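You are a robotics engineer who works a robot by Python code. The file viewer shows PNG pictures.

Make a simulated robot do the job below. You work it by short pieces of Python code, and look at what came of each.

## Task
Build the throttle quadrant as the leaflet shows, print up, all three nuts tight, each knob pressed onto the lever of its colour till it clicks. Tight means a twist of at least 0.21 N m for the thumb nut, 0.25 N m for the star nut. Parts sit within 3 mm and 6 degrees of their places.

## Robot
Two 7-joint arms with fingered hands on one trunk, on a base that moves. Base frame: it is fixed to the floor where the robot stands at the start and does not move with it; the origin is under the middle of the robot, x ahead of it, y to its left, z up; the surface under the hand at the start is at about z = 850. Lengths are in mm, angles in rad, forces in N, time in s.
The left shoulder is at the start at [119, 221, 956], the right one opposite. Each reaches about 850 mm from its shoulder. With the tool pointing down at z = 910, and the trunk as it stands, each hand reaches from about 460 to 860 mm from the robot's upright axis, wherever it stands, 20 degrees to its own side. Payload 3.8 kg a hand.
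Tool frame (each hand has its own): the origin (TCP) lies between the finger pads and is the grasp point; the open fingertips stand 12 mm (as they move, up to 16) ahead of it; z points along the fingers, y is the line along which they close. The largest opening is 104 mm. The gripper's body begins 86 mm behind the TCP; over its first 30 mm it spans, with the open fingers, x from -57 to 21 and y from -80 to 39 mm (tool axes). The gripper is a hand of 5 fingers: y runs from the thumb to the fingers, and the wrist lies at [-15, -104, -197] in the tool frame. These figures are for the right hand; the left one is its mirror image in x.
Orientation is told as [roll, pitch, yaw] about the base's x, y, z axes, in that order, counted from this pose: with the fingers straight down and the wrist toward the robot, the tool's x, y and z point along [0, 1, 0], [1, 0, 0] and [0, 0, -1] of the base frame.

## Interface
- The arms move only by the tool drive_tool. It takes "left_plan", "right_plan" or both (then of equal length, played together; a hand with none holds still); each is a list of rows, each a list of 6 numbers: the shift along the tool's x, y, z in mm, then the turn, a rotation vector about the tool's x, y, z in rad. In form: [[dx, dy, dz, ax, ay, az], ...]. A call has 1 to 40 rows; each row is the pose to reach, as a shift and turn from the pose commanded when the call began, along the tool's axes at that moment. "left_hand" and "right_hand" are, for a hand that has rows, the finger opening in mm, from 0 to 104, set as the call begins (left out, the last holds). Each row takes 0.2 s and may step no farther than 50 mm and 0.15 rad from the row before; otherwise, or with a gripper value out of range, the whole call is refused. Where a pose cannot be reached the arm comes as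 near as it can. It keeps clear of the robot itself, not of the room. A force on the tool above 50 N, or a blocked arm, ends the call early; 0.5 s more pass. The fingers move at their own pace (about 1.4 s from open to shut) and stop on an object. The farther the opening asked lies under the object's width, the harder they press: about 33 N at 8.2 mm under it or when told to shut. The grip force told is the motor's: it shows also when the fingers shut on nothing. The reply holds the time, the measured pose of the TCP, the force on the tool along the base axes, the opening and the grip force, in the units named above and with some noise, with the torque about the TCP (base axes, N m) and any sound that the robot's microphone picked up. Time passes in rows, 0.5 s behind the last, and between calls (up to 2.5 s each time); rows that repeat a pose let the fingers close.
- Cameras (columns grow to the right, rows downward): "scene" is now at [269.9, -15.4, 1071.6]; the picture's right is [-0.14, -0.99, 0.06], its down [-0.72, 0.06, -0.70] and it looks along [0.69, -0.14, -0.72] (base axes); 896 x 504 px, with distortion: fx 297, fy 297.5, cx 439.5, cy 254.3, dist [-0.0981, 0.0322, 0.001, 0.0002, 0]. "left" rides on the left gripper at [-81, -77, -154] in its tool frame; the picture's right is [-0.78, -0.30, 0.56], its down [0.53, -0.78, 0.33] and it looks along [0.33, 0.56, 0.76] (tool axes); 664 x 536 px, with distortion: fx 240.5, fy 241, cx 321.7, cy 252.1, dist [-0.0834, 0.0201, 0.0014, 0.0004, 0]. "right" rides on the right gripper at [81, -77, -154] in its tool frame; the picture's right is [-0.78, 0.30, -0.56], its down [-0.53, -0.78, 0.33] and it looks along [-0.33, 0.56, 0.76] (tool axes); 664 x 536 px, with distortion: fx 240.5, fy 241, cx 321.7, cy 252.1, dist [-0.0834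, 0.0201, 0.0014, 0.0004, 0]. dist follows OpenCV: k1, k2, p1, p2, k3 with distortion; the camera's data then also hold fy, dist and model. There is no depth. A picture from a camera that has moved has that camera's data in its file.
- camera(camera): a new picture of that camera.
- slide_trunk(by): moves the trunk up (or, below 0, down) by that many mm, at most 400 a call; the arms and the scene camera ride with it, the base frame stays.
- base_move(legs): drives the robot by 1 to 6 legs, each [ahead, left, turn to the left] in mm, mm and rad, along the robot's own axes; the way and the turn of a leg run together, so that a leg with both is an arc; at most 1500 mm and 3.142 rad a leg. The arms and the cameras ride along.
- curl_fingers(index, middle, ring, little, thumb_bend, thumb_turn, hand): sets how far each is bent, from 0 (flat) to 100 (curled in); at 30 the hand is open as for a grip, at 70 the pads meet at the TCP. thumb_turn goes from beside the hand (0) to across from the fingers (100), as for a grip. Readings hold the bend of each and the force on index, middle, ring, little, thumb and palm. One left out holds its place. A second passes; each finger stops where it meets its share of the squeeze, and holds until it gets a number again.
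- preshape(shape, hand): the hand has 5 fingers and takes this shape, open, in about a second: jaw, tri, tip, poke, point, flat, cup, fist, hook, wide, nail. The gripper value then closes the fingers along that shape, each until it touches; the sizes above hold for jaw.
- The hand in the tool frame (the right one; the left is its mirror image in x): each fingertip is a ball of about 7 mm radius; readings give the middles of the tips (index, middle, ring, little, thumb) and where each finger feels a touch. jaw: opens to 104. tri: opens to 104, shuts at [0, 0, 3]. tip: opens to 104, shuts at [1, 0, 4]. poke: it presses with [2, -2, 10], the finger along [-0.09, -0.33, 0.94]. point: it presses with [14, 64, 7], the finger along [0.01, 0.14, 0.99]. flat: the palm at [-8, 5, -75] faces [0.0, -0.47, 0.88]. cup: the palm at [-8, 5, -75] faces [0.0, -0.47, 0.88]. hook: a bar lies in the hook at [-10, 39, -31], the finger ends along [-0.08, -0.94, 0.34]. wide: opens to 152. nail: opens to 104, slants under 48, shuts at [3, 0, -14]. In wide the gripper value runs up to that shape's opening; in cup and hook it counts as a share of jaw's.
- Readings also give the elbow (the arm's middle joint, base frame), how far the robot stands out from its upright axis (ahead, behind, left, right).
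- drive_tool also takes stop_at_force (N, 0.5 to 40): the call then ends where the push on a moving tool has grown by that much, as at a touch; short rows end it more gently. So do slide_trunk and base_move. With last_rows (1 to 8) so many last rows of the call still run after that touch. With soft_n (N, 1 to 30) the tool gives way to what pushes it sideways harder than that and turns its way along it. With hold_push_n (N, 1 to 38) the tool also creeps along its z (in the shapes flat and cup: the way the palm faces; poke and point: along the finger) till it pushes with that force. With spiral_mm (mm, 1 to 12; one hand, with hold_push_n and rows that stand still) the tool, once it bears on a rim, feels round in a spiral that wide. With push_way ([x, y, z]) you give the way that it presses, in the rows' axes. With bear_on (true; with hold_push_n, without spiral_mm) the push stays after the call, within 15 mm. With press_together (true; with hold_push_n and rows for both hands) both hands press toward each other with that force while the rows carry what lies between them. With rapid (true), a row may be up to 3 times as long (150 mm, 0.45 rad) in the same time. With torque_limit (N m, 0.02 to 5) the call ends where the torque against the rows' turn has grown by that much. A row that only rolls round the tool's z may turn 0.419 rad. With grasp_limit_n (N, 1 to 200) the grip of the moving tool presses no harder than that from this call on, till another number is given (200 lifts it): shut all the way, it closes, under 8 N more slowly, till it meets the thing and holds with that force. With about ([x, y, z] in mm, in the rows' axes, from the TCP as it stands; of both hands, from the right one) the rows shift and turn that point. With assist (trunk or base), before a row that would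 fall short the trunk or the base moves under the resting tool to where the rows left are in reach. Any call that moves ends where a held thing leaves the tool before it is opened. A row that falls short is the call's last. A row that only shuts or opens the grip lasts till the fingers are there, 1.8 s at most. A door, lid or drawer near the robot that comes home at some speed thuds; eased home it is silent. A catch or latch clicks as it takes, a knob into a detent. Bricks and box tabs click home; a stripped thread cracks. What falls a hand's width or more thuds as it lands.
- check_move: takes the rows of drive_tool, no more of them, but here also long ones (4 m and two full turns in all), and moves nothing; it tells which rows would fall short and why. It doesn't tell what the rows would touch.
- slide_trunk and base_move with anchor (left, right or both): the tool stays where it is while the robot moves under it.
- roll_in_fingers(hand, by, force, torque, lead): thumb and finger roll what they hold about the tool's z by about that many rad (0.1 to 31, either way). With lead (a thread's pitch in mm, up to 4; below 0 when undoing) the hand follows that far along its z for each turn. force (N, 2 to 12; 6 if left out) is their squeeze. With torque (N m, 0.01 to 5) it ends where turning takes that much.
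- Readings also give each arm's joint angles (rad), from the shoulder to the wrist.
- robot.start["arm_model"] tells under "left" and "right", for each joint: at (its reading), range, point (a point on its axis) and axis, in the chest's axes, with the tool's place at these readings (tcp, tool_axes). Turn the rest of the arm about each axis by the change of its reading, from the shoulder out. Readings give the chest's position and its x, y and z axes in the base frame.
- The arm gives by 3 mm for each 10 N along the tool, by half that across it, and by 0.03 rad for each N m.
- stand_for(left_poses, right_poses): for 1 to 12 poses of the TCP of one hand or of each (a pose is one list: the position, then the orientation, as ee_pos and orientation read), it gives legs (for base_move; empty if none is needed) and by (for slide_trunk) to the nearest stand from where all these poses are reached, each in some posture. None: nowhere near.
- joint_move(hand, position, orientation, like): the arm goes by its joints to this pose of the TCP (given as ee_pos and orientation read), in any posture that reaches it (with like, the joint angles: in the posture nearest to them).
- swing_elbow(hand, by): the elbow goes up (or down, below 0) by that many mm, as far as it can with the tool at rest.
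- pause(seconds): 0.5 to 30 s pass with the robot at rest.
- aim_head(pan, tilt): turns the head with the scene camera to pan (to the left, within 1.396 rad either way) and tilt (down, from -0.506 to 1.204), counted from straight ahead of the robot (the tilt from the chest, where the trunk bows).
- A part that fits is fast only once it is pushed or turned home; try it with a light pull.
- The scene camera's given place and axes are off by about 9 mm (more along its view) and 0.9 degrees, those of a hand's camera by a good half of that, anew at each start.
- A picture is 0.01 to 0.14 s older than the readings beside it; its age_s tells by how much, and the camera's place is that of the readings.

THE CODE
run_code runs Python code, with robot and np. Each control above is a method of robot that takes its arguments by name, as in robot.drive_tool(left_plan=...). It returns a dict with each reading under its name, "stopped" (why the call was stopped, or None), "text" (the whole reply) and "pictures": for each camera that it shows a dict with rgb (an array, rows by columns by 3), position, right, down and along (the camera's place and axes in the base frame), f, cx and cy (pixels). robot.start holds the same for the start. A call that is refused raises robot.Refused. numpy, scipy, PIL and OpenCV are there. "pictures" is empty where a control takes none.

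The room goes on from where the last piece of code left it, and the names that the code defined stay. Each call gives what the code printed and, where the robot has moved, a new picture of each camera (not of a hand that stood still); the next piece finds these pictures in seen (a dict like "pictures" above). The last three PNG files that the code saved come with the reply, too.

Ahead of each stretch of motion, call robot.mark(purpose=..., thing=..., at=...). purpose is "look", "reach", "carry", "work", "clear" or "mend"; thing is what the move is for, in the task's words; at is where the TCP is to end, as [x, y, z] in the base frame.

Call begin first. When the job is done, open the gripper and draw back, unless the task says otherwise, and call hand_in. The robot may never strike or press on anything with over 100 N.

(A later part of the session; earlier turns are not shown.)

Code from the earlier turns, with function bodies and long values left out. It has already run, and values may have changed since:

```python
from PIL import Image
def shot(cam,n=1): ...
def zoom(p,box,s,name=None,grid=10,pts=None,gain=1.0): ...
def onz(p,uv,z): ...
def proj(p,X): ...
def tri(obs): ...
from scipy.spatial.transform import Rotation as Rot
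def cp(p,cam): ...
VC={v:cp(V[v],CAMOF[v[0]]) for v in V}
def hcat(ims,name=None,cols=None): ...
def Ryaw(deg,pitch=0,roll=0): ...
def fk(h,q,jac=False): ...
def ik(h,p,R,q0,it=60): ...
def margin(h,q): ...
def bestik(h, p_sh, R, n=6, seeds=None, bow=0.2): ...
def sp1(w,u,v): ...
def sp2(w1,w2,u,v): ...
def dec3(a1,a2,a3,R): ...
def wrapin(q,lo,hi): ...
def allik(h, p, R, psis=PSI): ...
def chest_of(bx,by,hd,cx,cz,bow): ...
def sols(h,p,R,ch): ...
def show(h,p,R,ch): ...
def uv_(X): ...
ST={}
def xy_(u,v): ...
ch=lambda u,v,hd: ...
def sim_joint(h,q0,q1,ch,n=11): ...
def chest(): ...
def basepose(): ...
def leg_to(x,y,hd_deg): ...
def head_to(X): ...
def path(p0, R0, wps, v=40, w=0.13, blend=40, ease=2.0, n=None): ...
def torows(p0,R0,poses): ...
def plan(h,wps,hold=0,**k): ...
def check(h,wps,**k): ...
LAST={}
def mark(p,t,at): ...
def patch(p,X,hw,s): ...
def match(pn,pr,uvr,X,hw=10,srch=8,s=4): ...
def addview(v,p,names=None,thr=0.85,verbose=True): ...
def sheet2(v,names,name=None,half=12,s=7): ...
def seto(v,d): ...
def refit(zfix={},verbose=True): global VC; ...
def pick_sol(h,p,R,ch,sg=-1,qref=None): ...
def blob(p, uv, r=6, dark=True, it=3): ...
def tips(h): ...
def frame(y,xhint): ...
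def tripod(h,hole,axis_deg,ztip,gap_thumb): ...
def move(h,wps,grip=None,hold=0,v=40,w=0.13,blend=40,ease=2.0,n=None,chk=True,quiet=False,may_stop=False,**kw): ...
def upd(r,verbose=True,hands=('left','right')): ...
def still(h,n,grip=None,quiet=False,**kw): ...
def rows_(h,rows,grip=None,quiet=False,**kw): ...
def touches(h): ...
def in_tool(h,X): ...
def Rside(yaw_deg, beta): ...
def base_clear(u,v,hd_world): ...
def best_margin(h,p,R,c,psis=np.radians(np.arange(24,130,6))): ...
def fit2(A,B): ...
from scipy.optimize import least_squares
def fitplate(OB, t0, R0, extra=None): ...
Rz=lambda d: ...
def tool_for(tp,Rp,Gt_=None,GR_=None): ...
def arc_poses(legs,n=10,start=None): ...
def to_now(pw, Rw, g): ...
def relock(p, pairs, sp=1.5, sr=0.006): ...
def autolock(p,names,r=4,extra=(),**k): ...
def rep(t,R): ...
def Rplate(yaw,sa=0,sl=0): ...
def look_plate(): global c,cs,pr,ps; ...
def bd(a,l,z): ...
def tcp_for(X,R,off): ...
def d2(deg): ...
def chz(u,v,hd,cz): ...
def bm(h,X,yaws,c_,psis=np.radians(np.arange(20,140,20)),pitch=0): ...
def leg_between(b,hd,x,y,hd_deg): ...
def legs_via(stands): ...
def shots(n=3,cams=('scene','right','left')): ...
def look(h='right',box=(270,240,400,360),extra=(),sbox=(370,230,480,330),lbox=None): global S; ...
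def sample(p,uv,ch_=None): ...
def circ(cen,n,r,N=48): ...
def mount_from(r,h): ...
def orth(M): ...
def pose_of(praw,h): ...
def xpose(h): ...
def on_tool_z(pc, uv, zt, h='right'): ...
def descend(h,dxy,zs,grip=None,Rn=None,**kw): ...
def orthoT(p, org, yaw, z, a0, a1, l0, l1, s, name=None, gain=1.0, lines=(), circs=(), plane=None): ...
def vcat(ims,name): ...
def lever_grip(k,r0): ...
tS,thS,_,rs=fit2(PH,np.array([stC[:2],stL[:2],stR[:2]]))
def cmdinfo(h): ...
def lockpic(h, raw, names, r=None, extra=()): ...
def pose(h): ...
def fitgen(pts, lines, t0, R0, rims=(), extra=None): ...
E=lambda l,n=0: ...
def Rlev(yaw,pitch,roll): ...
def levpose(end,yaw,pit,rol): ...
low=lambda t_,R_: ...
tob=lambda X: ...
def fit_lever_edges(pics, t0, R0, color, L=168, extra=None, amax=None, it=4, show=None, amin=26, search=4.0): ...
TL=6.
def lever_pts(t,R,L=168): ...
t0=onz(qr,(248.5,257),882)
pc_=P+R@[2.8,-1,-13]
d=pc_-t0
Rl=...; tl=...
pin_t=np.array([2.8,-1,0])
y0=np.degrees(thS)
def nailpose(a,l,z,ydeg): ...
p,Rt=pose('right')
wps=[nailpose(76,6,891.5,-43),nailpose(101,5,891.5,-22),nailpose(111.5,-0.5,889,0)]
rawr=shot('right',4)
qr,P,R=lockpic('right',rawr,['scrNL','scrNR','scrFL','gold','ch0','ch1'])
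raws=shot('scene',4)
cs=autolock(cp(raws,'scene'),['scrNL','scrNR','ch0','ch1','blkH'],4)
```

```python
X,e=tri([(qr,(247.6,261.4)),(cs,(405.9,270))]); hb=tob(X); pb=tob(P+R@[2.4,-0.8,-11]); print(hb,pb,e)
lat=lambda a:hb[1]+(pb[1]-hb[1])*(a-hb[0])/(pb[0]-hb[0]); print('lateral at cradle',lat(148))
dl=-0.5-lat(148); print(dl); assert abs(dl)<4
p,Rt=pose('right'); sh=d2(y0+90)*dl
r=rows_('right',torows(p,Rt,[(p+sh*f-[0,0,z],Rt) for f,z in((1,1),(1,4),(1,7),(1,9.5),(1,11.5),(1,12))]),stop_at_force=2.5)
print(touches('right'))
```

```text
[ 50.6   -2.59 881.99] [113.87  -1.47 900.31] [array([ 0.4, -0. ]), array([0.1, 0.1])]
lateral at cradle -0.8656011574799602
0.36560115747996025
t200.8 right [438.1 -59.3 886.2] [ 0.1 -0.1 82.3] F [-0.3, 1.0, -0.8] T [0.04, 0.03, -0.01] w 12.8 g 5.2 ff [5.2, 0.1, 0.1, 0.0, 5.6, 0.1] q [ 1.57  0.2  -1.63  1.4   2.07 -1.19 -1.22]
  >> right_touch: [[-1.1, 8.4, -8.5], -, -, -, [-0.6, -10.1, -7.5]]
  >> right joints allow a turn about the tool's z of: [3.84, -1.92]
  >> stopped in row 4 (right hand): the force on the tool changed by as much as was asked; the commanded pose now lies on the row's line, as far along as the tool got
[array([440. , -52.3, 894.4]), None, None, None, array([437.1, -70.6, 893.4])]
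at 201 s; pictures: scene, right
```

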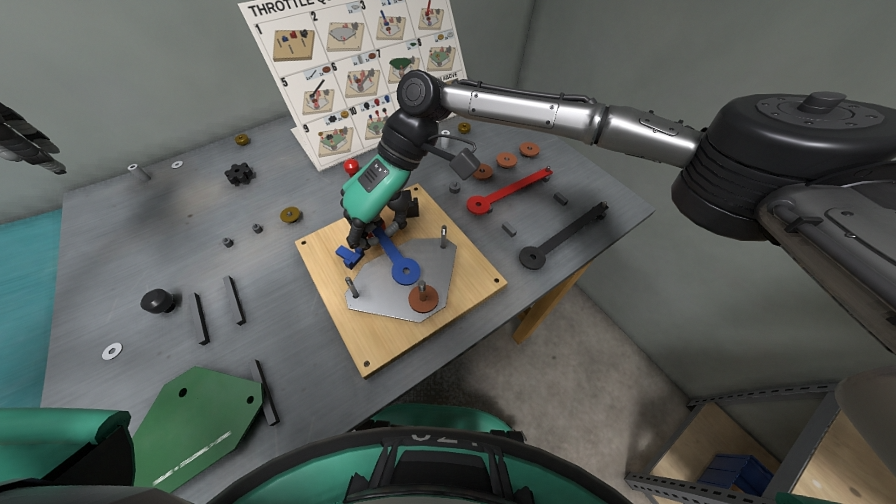

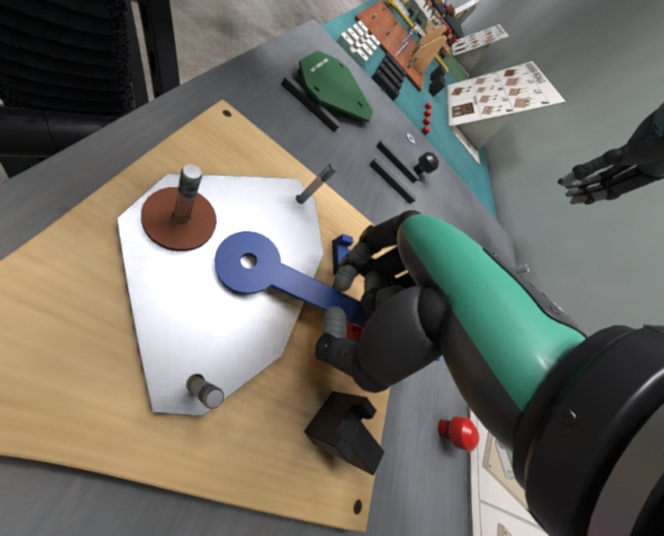

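```python
p,Rt=pose('right'); print(p)
r=rows_('right',torows(p,Rt,[(np.r_[p[:2],z],Rt) for z in np.arange(p[2]-1.5,876.4,-1.5)]),stop_at_force=4)
print(touches('right'))
rawr=shot('right',4); raws=shot('scene',4)
zoom(cp(rawr,'right'),(280,230,420,370),7,'a.png',gain=1.8);zoom(cp(raws,'scene'),(330,200,430,290),10,'b.png',gain=1.8)
```

```text
[437.81 -60.53 885.92]
t202.0 right [436.5 -60.9 885.2] [ 0.1 -0.1 82.3] F [-1.1, -0.4, 1.1] T [0.0, -0.01, 0.02] w 13.1 g 5.6 ff [6.3, 0.0, 0.0, 0.0, 6.6, 0.0] q [ 1.57  0.21 -1.63  1.4   2.07 -1.19 -1.22]
  >> right_touch: [[-1.6, 8.1, -8.4], -, -, -, [-1.0, -10.0, -8.4]]
  >> right joints allow a turn about the tool's z of: [3.84, -1.92]
  >> stopped in row 3 (right hand): the force on the tool changed by as much as was asked; the commanded pose now lies on the row's line, as far along as the tool got
[array([440.4, -52.8, 894.1]), None, None, None, array([437.4, -70.6, 894.1])]
at 202 s; pictures: scene, a.png, b.png
```

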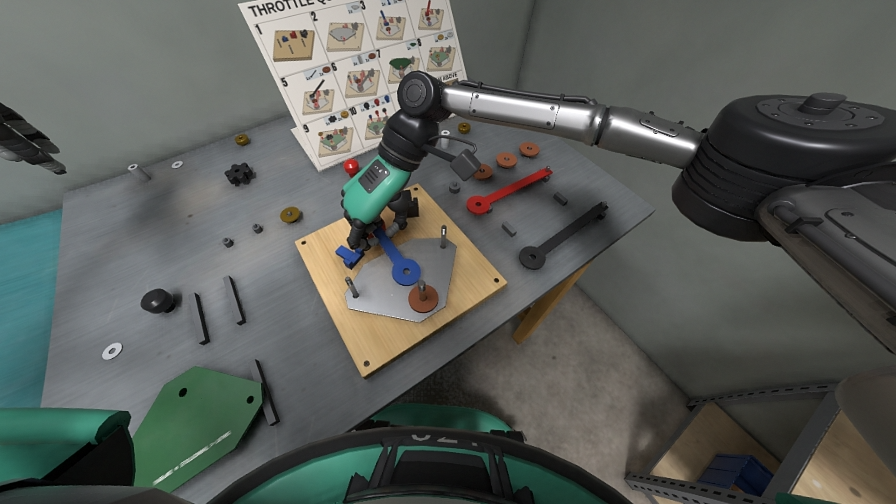

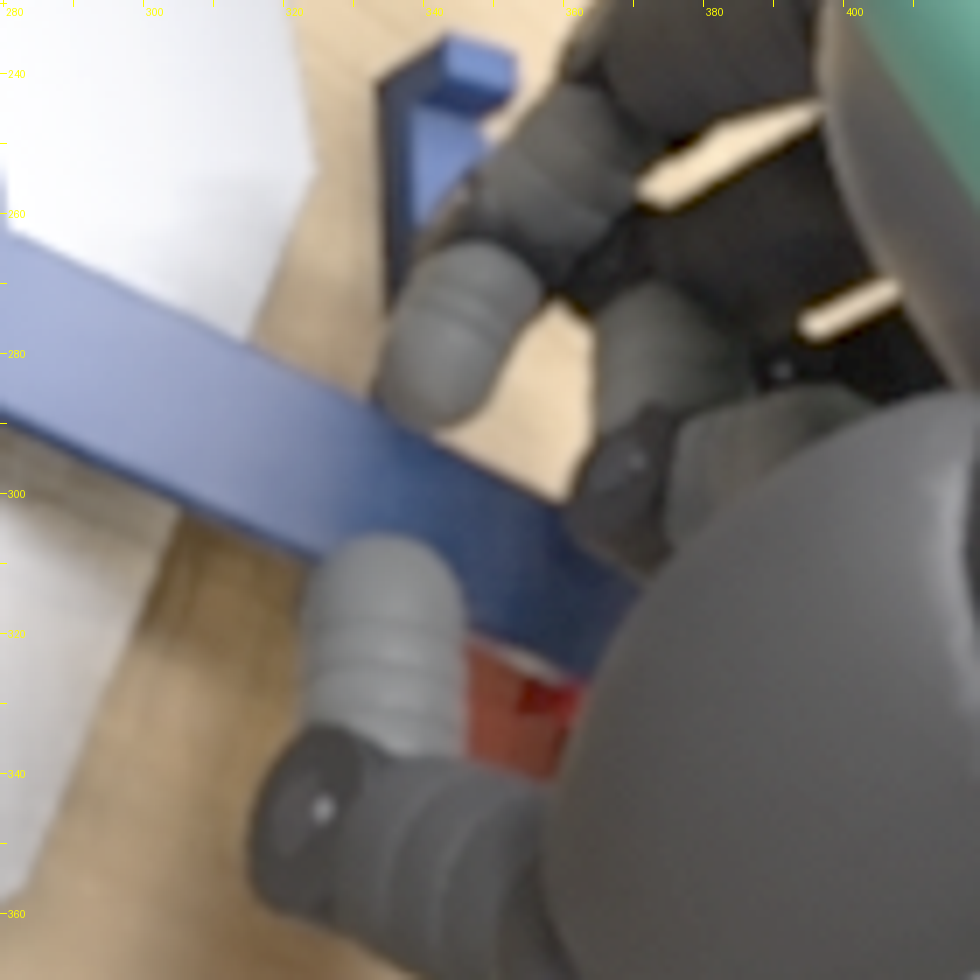

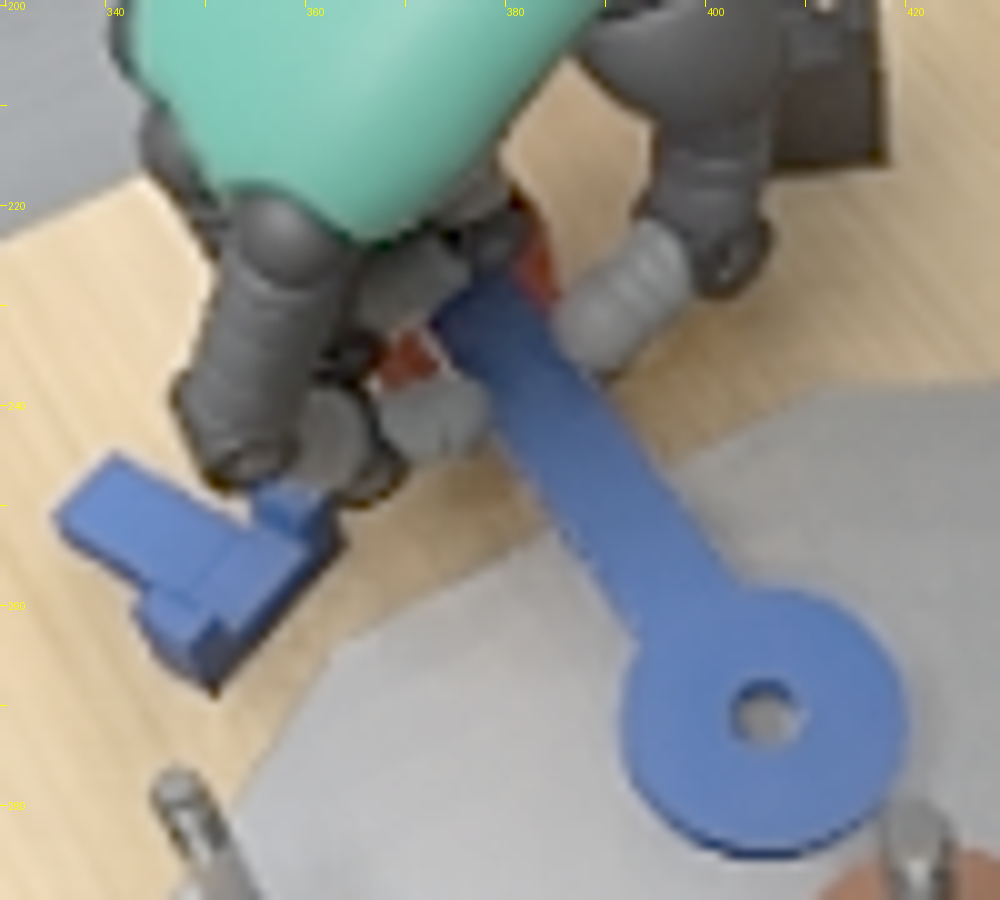

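```python
qr,P,R=lockpic('right',rawr,['scrNL','scrFR','ch0','ch1']); cs=autolock(cp(raws,'scene'),['scrNL','scrNR','ch0','ch1','blkH'],4)
print(P)
# plane of the lever's top face: z=883 at a=50.6, slope from the pinch height
sl=(898.2-883)/(113.9-50.6); z0=883-sl*50.6
ims=[orthoT(p_,np.r_[tS,0],y0,z0,20,170,-30,30,8,gain=1.8,lines=(-9,0,9),plane=(sl,0)) for p_ in(qr,cs)]
vcat(ims,'a.png')
ims=[orthoT(p_,np.r_[tS,0],y0,z,120,190,-30,30,8,gain=1.8,lines=(-10,0,10)) for p_,z in((VC['L1'],887.5),(VC['L1'],895),(VC['S6'],895),(VC['R5'],895))]
W=Image.new('RGB',(1130,970)); [W.paste(im,((i%2)*565,(i//2)*485)) for i,im in enumerate(ims)]; W.save('b.png')
```

```text
relock [ 1.  -1.1 -0.5] [-0.03 -0.01 -0.  ] res 0.27
relock [-0.1 -0.7 -0.2] [0.03 0.01 0.  ] res 0.31
[438.46 -61.56 885.91]
at 202 s; pictures: a.png, b.png
```

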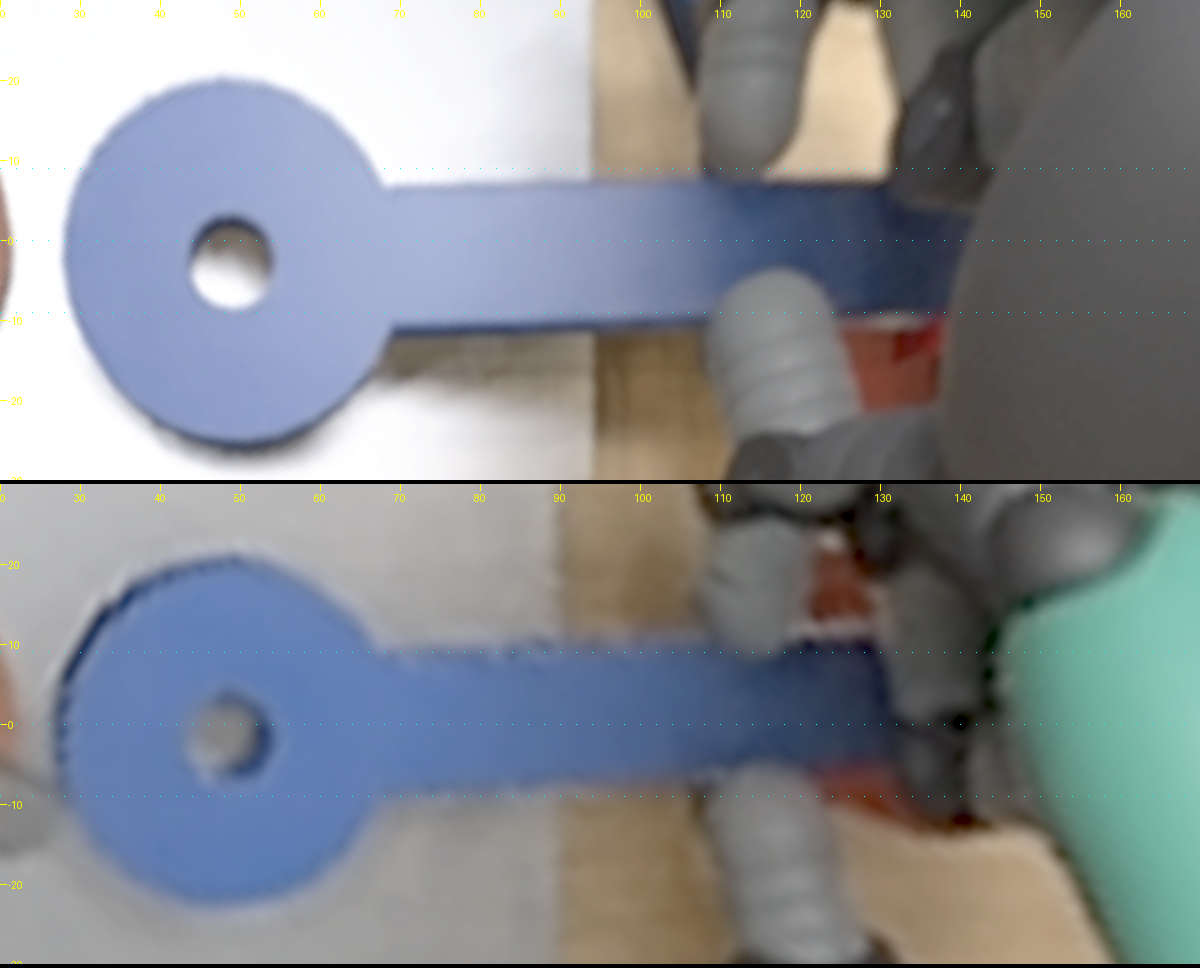

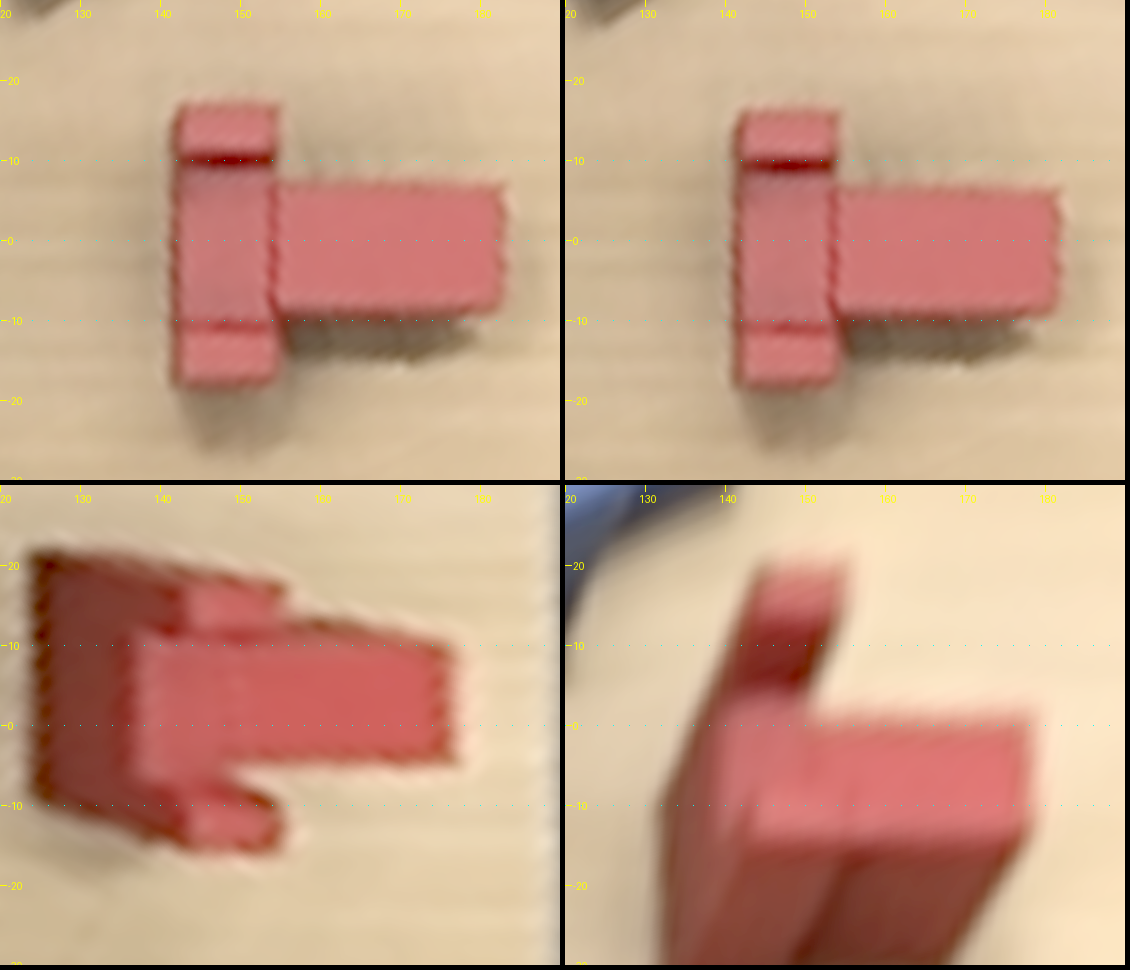

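```python
p,Rt=pose('right'); sh=d2(y0+90)*-1.5
r=rows_('right',torows(p,Rt,[(p+sh+[0,0,.5],Rt)]+[(np.r_[(p+sh)[:2],z],Rt) for z in np.arange(p[2]-1,876.4,-1.5)]),stop_at_force=4)
print(touches('right'))
```

```text
t204.1 right [438.  -61.8 880.6] [ 0.1  0.1 82.3] F [-0.5, -0.3, 1.5] T [-0.03, 0.0, -0.02] w 12.3 g 5.4 ff [5.1, 0.1, 0.0, 0.0, 5.8, 0.0] q [ 1.56  0.2  -1.63  1.4   2.06 -1.19 -1.23]
  >> right_touch: [[-1.7, 7.9, -8.6], -, -, -, [-0.5, -9.4, -9.0]]
  >> right joints allow a turn about the tool's z of: [3.84, -1.92]
  >> stopped in row 7 (right hand): the force on the tool changed by as much as was asked; the commanded pose now lies on the row's line, as far along as the tool got
[array([440.4, -54.5, 889. ]), None, None, None, array([436.9, -71.5, 889.4])]
at 204 s; pictures: scene, right
```

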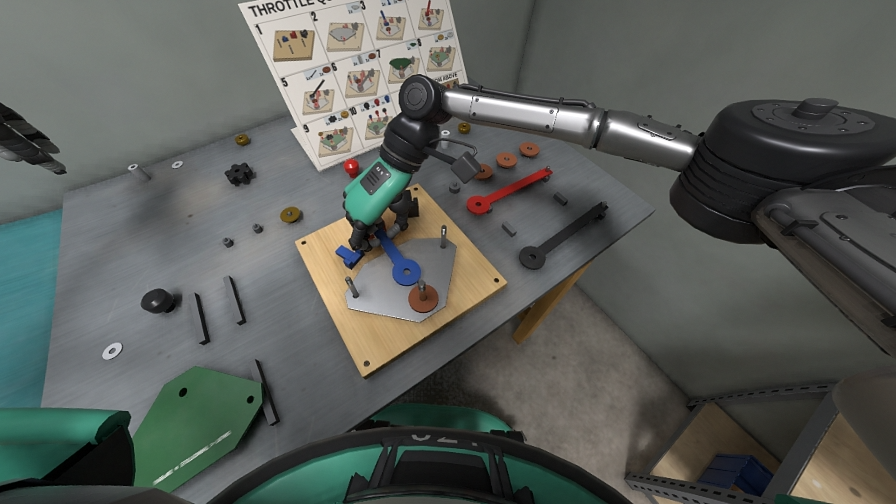

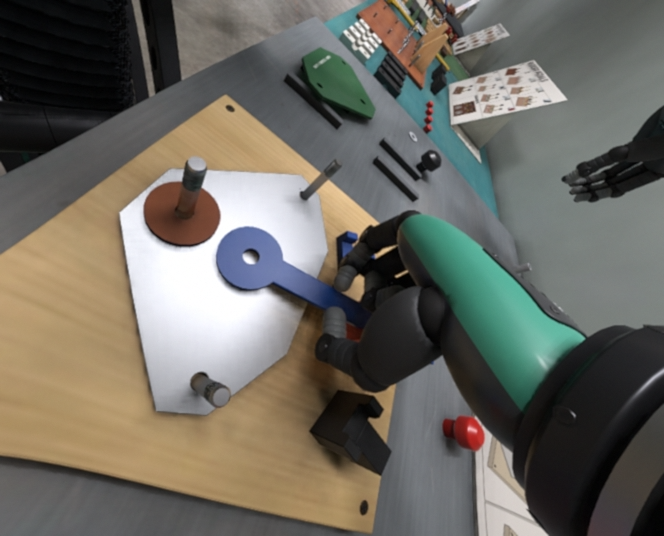

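```python
p,Rt=pose('right')
r=rows_('right',torows(p,Rt,[(p+[0,0,z],Rt) for z in (0.5,3,12,24,33,36)]),grip=30,quiet=True)
r=robot.preshape(shape='tri',hand='right'); LAST['r']=r; upd(r,True,('right',)); print(cmdinfo('right')[2].round(1), ST['right_bend'])
rawr=shot('right',4); raws=shot('scene',4)
qr,P,R=lockpic('right',rawr,['scrNL','scrNR','scrFR','ch0','ch1']); cs=autolock(cp(raws,'scene'),['scrNL','scrNR','ch0','ch1','blkH'],4)
sl=14/(142-27); z0=873+6-sl*27
vcat([orthoT(p_,np.r_[tS,0],y0,z0,20,230,-30,30,6,gain=1.8,lines=(-9,0,9),plane=(sl,0)) for p_ in(qr,cs)],'a.png')
```

```text
t207.3 right [436.5 -61.8 917.7] [ 0.1 -0.1 82.3] F [-0.4, 0.3, -0.2] T [0.01, -0.01, 0.02] w 91.0 g 0.1 ff [0.1, 0.1, 0.0, 0.0, 0.0, 0.1] q [ 1.6   0.22 -1.58  1.42  2.08 -1.24 -1.18]
[[  7.9  58.3   2.7]
 [ -8.   58.1   3.7]
 [-24.6  -6.7 -55.3]
 [-36.8  -8.  -62.3]
 [ -0.4 -60.    0.9]] [33.0, 35.0, 95.0, 96.0, 35.0, 98.0]
relock [ 1.3 -0.8 -0.2] [-0.02 -0.01 -0.01] res 0.29
relock [-0.2 -0.8 -0.1] [0.05 0.01 0.  ] res 0.32
at 208 s; pictures: scene, right, a.png
```

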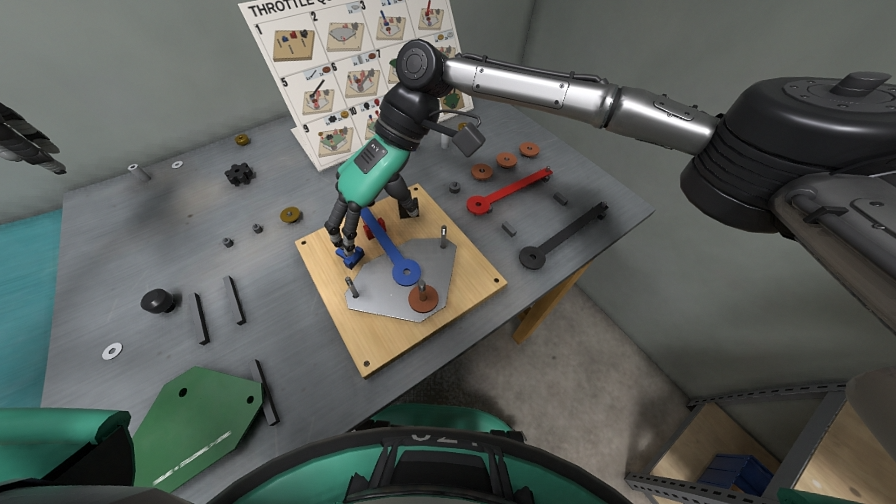

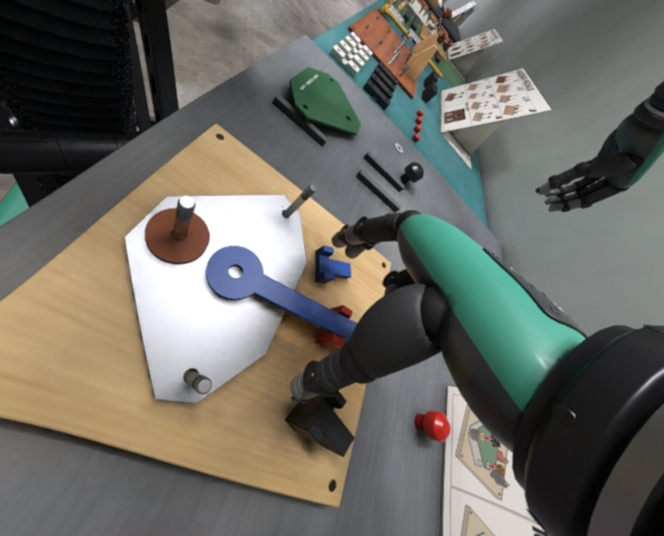

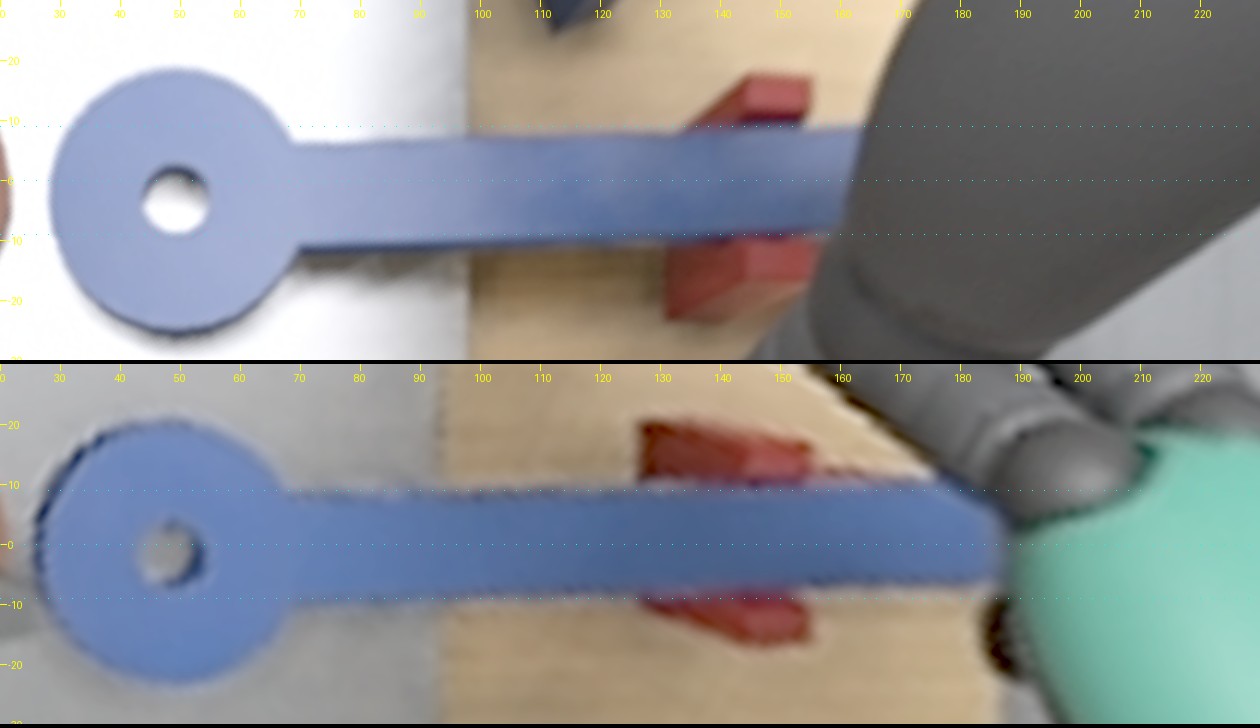

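```python
TL=5.
TinL=np.diag([-1.,1,-1])   # tool axes in lever axes
Rl=Rlev(y0+1.5,-6.9,0); Rg=Rl@TinL
gp=bd(110.3,-0.7,885.2); g=tcp_for(gp,Rg,[0,-0.5,3.3])+[-.8,.8,0]; print(g)
mark('reach','blue lever',g)
r=move('right',[(g-Rg[:,2]*22,Rg),(g,Rg)],grip=34,n=7,hold=1,quiet=True)
print(cmdinfo('right')[2].round(1))
rawr=shot('right',4); qr,P,R=lockpic('right',rawr,['scrNL','scrFR','ch0','ch1']); print(P,g,'grip point in tool',(gp-P)@R)
zoom(qr,(230,230,430,400),6,'a.png',gain=1.5,pts=proj(qr,np.r_[P+cmdinfo('right')[2]@R.T,[gp]]))
```

```text
[432.4  -59.97 888.48]
  >> right_touch: [-, [-10.1, 33.8, 3.4], -, -, -]
[[  9.1  24.    3.5]
 [ -7.9  22.3   2.5]
 [-24.9  -7.1 -55.9]
 [-37.1  -8.  -62.5]
 [ -0.1 -24.    2.6]]
relock [ 0.4 -0.9 -0.6] [-0.03 -0.01  0.01] res 0.28
[433.05 -61.05 888.72] [432.4  -59.97 888.48] grip point in tool [-0.08 -0.2   3.56]
at 210 s; pictures: scene, right, a.png
```

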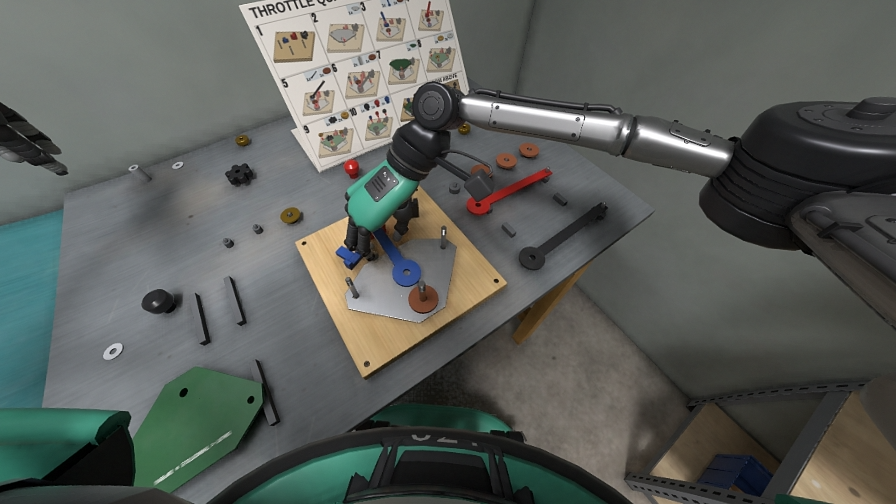

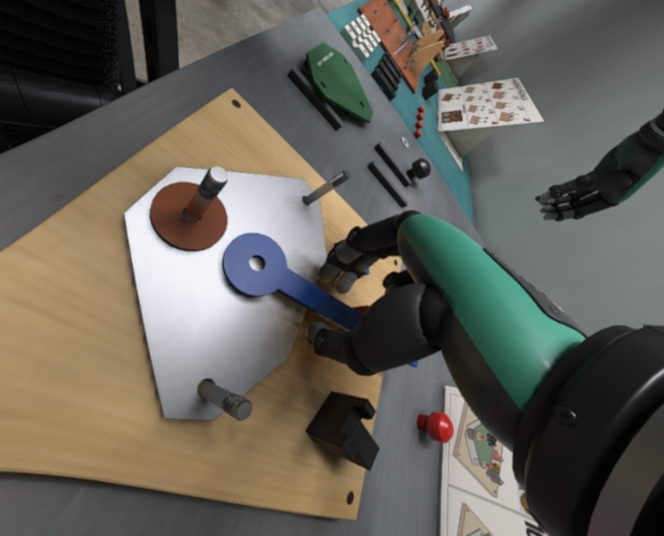

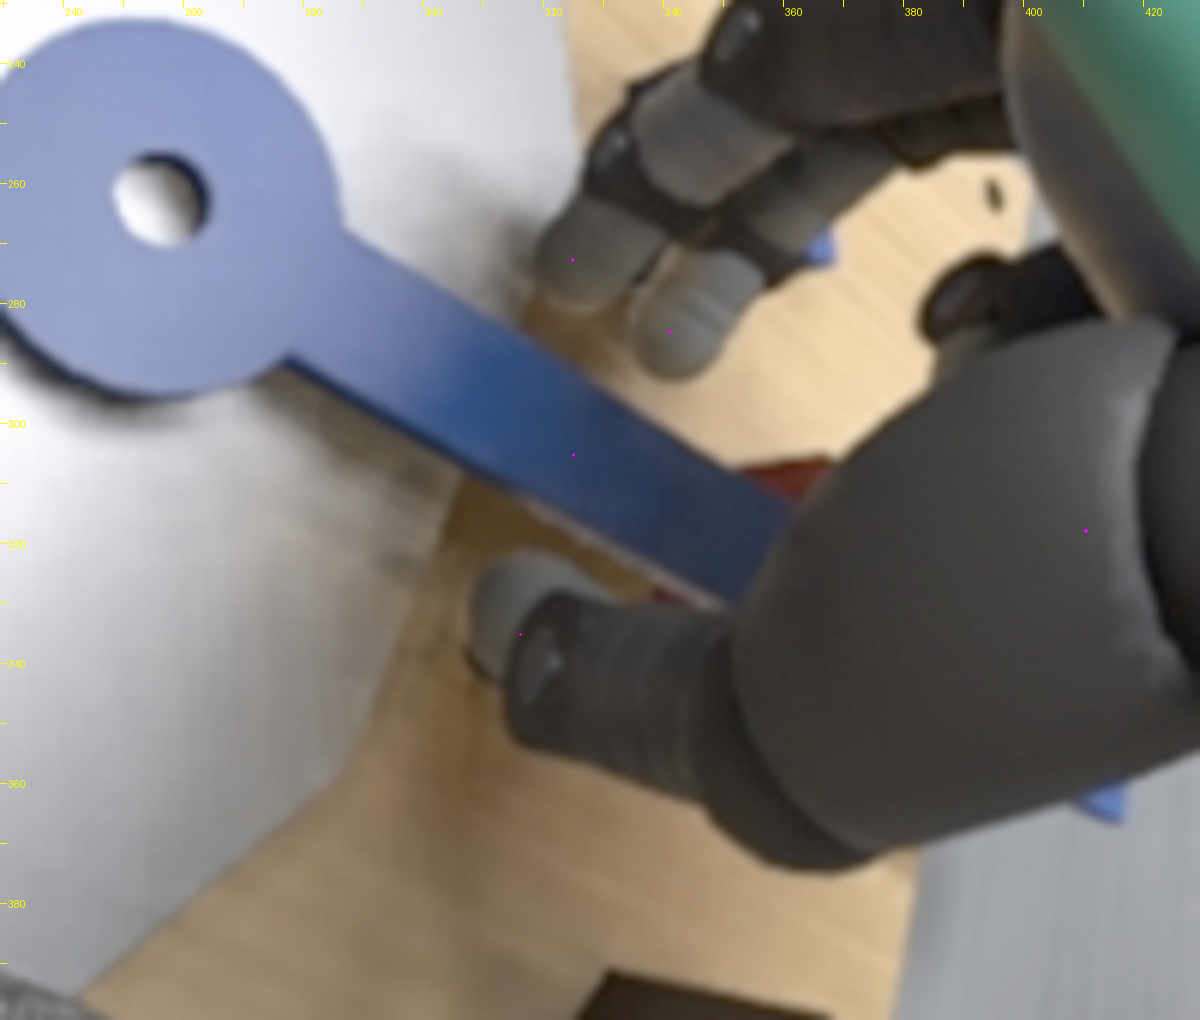

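```python
r=still('right',6,grip=0,grasp_limit_n=14); print(np.array(ST['right_fingertips'])[[0,1,4]])
ff=ST['right_finger forces']; assert min(ff[0],ff[1],ff[4])>1.5,ff
raw0=shot('right',3)
p,Rt=pose('right'); mark('carry','blue lever',p+[0,0,18])
r=rows_('right',torows(p,Rt,[(p+[0,0,z],Rt) for z in (2,6,12,17,18,18)]))
rawr=shot('right',3)
hcat([zoom(cp(raw0,'right'),(220,220,430,390),4,gain=1.5),zoom(cp(rawr,'right'),(220,220,430,390),4,gain=1.5)],'a.png')
```

```text
t212.1 right [431.6 -59.3 888.4] [-6.9 -0.1 81.9] F [-0.5, -0.1, 0.3] T [-0.01, -0.01, 0.0] w 2.4 g 8.4 ff [0.1, 0.1, 0.0, 0.0, 0.0, 0.0] q [ 1.56  0.3  -1.62  1.56  1.98 -1.07 -1.2 ]
  >> left_mean force: [-0.08, 0.02, -0.15]
  >> right_mean force: [-0.24, -0.13, 0.43]
  >> right joints allow a turn about the tool's z of: [0.698, -2.094]
[[  8.8   6.5   4.2]
 [ -9.5   3.9   3.8]
 [ -0.3 -12.5   3. ]]
Traceback (most recent call last):
  File "code139", line 3, in <module>
    ff=ST['right_finger forces']; assert min(ff[0],ff[1],ff[4])>1.5,ff
                                         ^^^^^^^^^^^^^^^^^^^^^^^^^^
AssertionError: [0.1, 0.1, 0.0, 0.0, 0.0, 0.0]
at 212 s; pictures: scene, right
```

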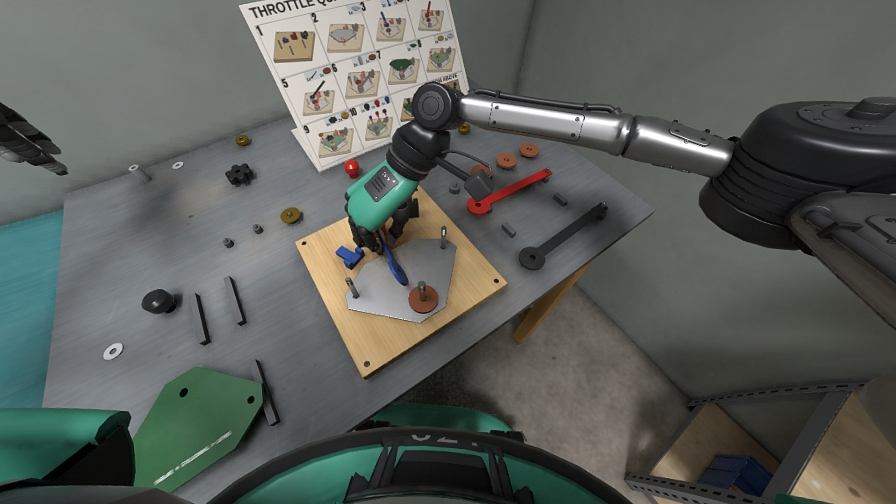

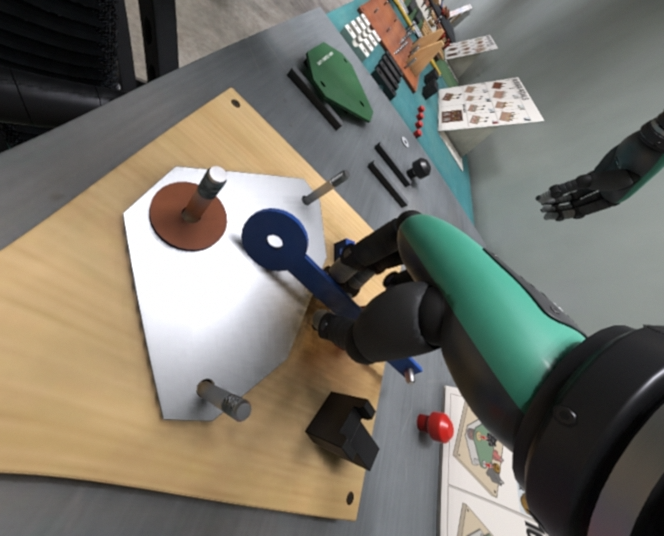

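```python
zoom(shot('right',3),(220,190,450,400),5,'a.png',gain=1.6)
mark('mend','blue lever',pose('right')[0])
r=still('right',2,grip=32)
rawr=shot('right',4); raws=shot('scene',4)
qr,P,R=lockpic('right',rawr,['scrNL','scrFR','ch0','ch1']); cs=autolock(cp(raws,'scene'),['scrNL','scrNR','ch0','ch1','blkH'],4)
sl=14/(142-27); z0=873+5-sl*27
vcat([orthoT(p_,np.r_[tS,0],y0,z0,20,230,-40,40,6,gain=1.8,lines=(-9,0,9),plane=(sl,0)) for p_ in(qr,cs)],'b.png')
```

```text
t213.5 right [431.  -61.4 887.9] [-7.  -0.1 81.9] F [-1.9, -1.4, -0.2] T [0.01, -0.05, 0.02] w 30.7 g 0.1 ff [0.1, 2.1, 0.0, 0.0, 0.0, 0.1] q [ 1.56  0.3  -1.62  1.56  1.98 -1.07 -1.21]
  >> left_mean force: [0.28, -0.28, 0.13]
  >> right_mean force: [-0.62, -0.7, 0.33]
  >> right_touch: [-, [-10.2, 33.7, 3.7], -, -, -]
  >> right joints allow a turn about the tool's z of: [0.698, -2.094]
relock [ 1.2 -0.6 -1.5] [-0.04 -0.01  0.01] res 0.26
relock [-0.1 -0.9 -0.3] [0.04 0.   0.04] res 0.25
at 213 s; pictures: scene, right, a.png, b.png
```

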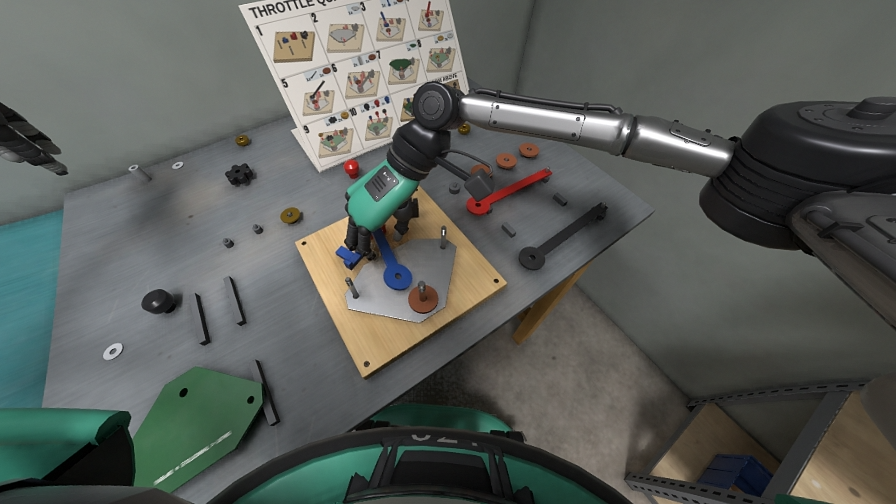

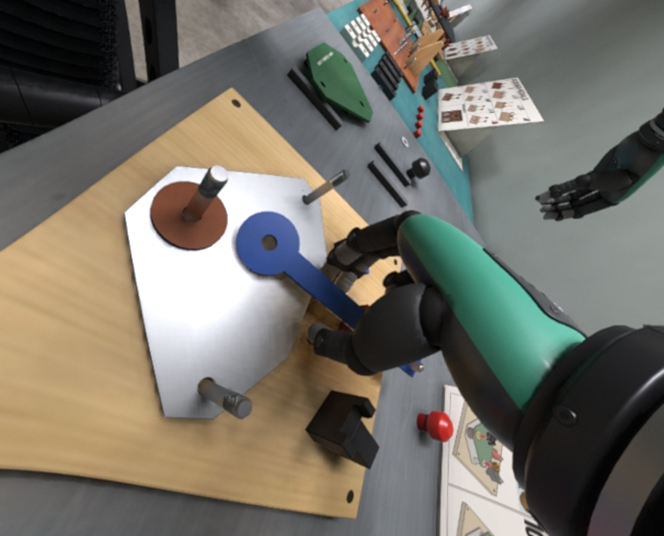

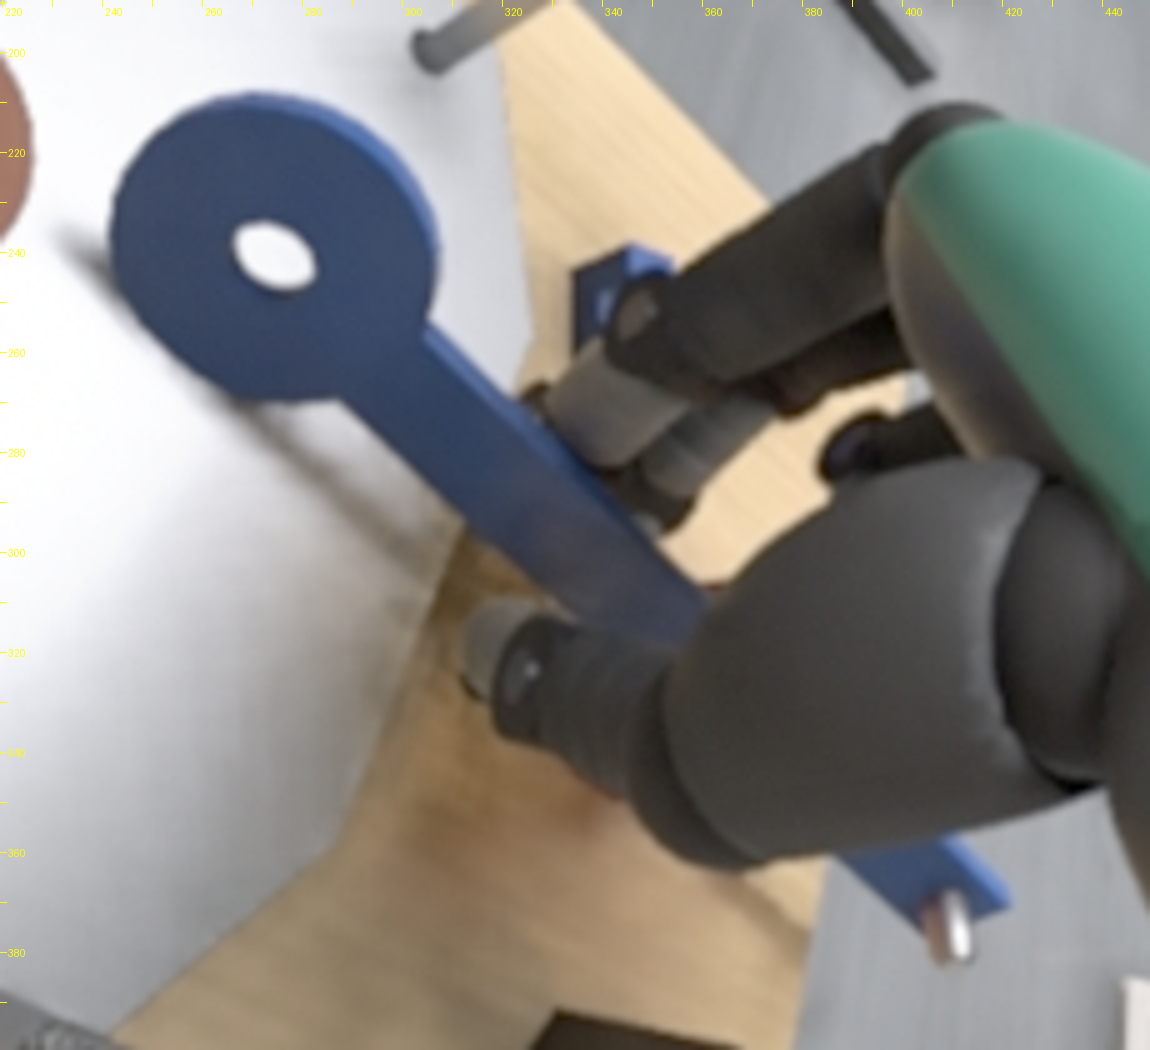

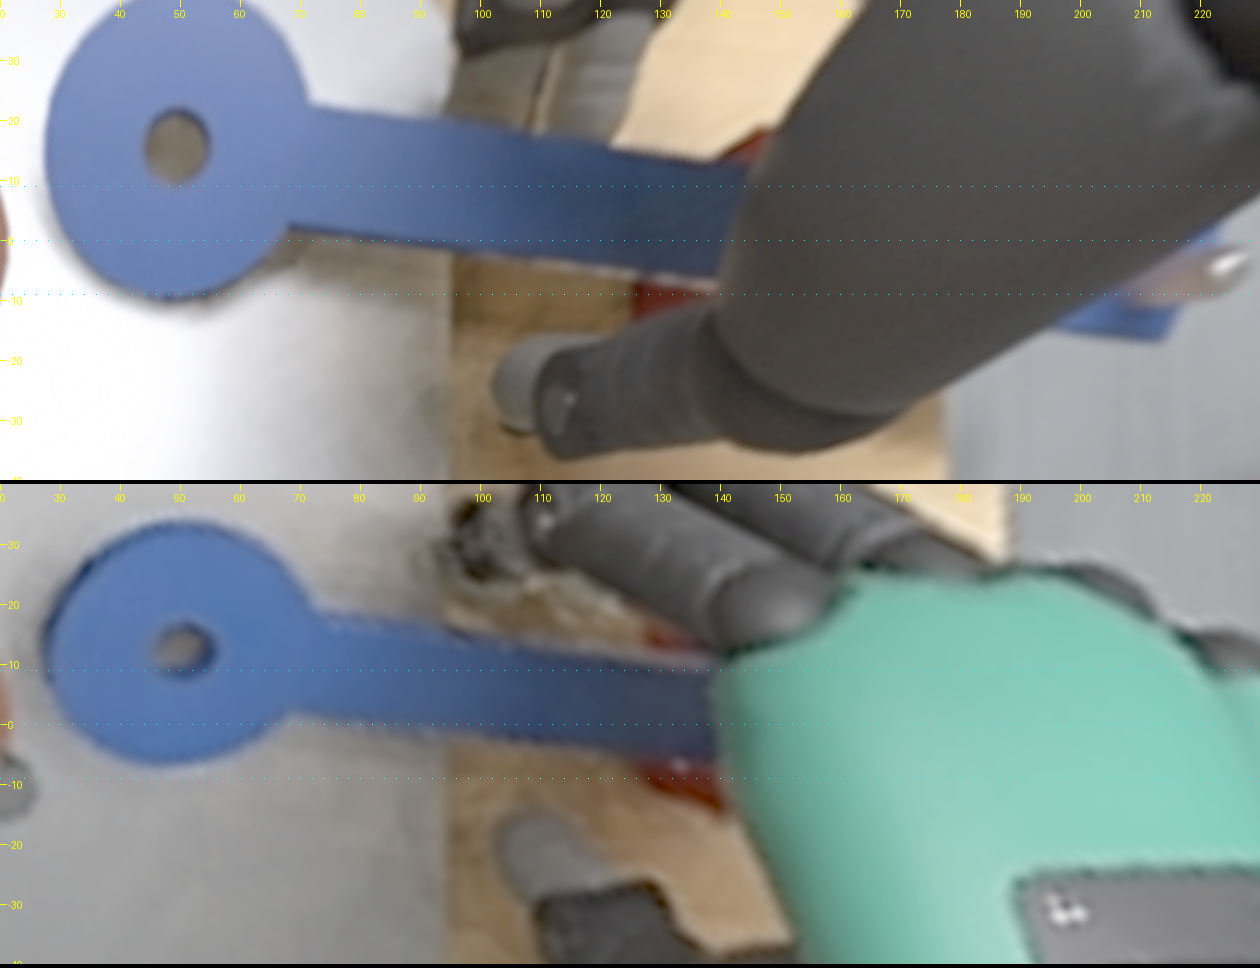

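```python
zoom(qr,(225,200,435,390),6,'a.png',gain=1.6); zoom(cs,(365,225,425,300),14,'b.png',gain=1.6)
```

```text
at 213 s; pictures: a.png, b.png
```

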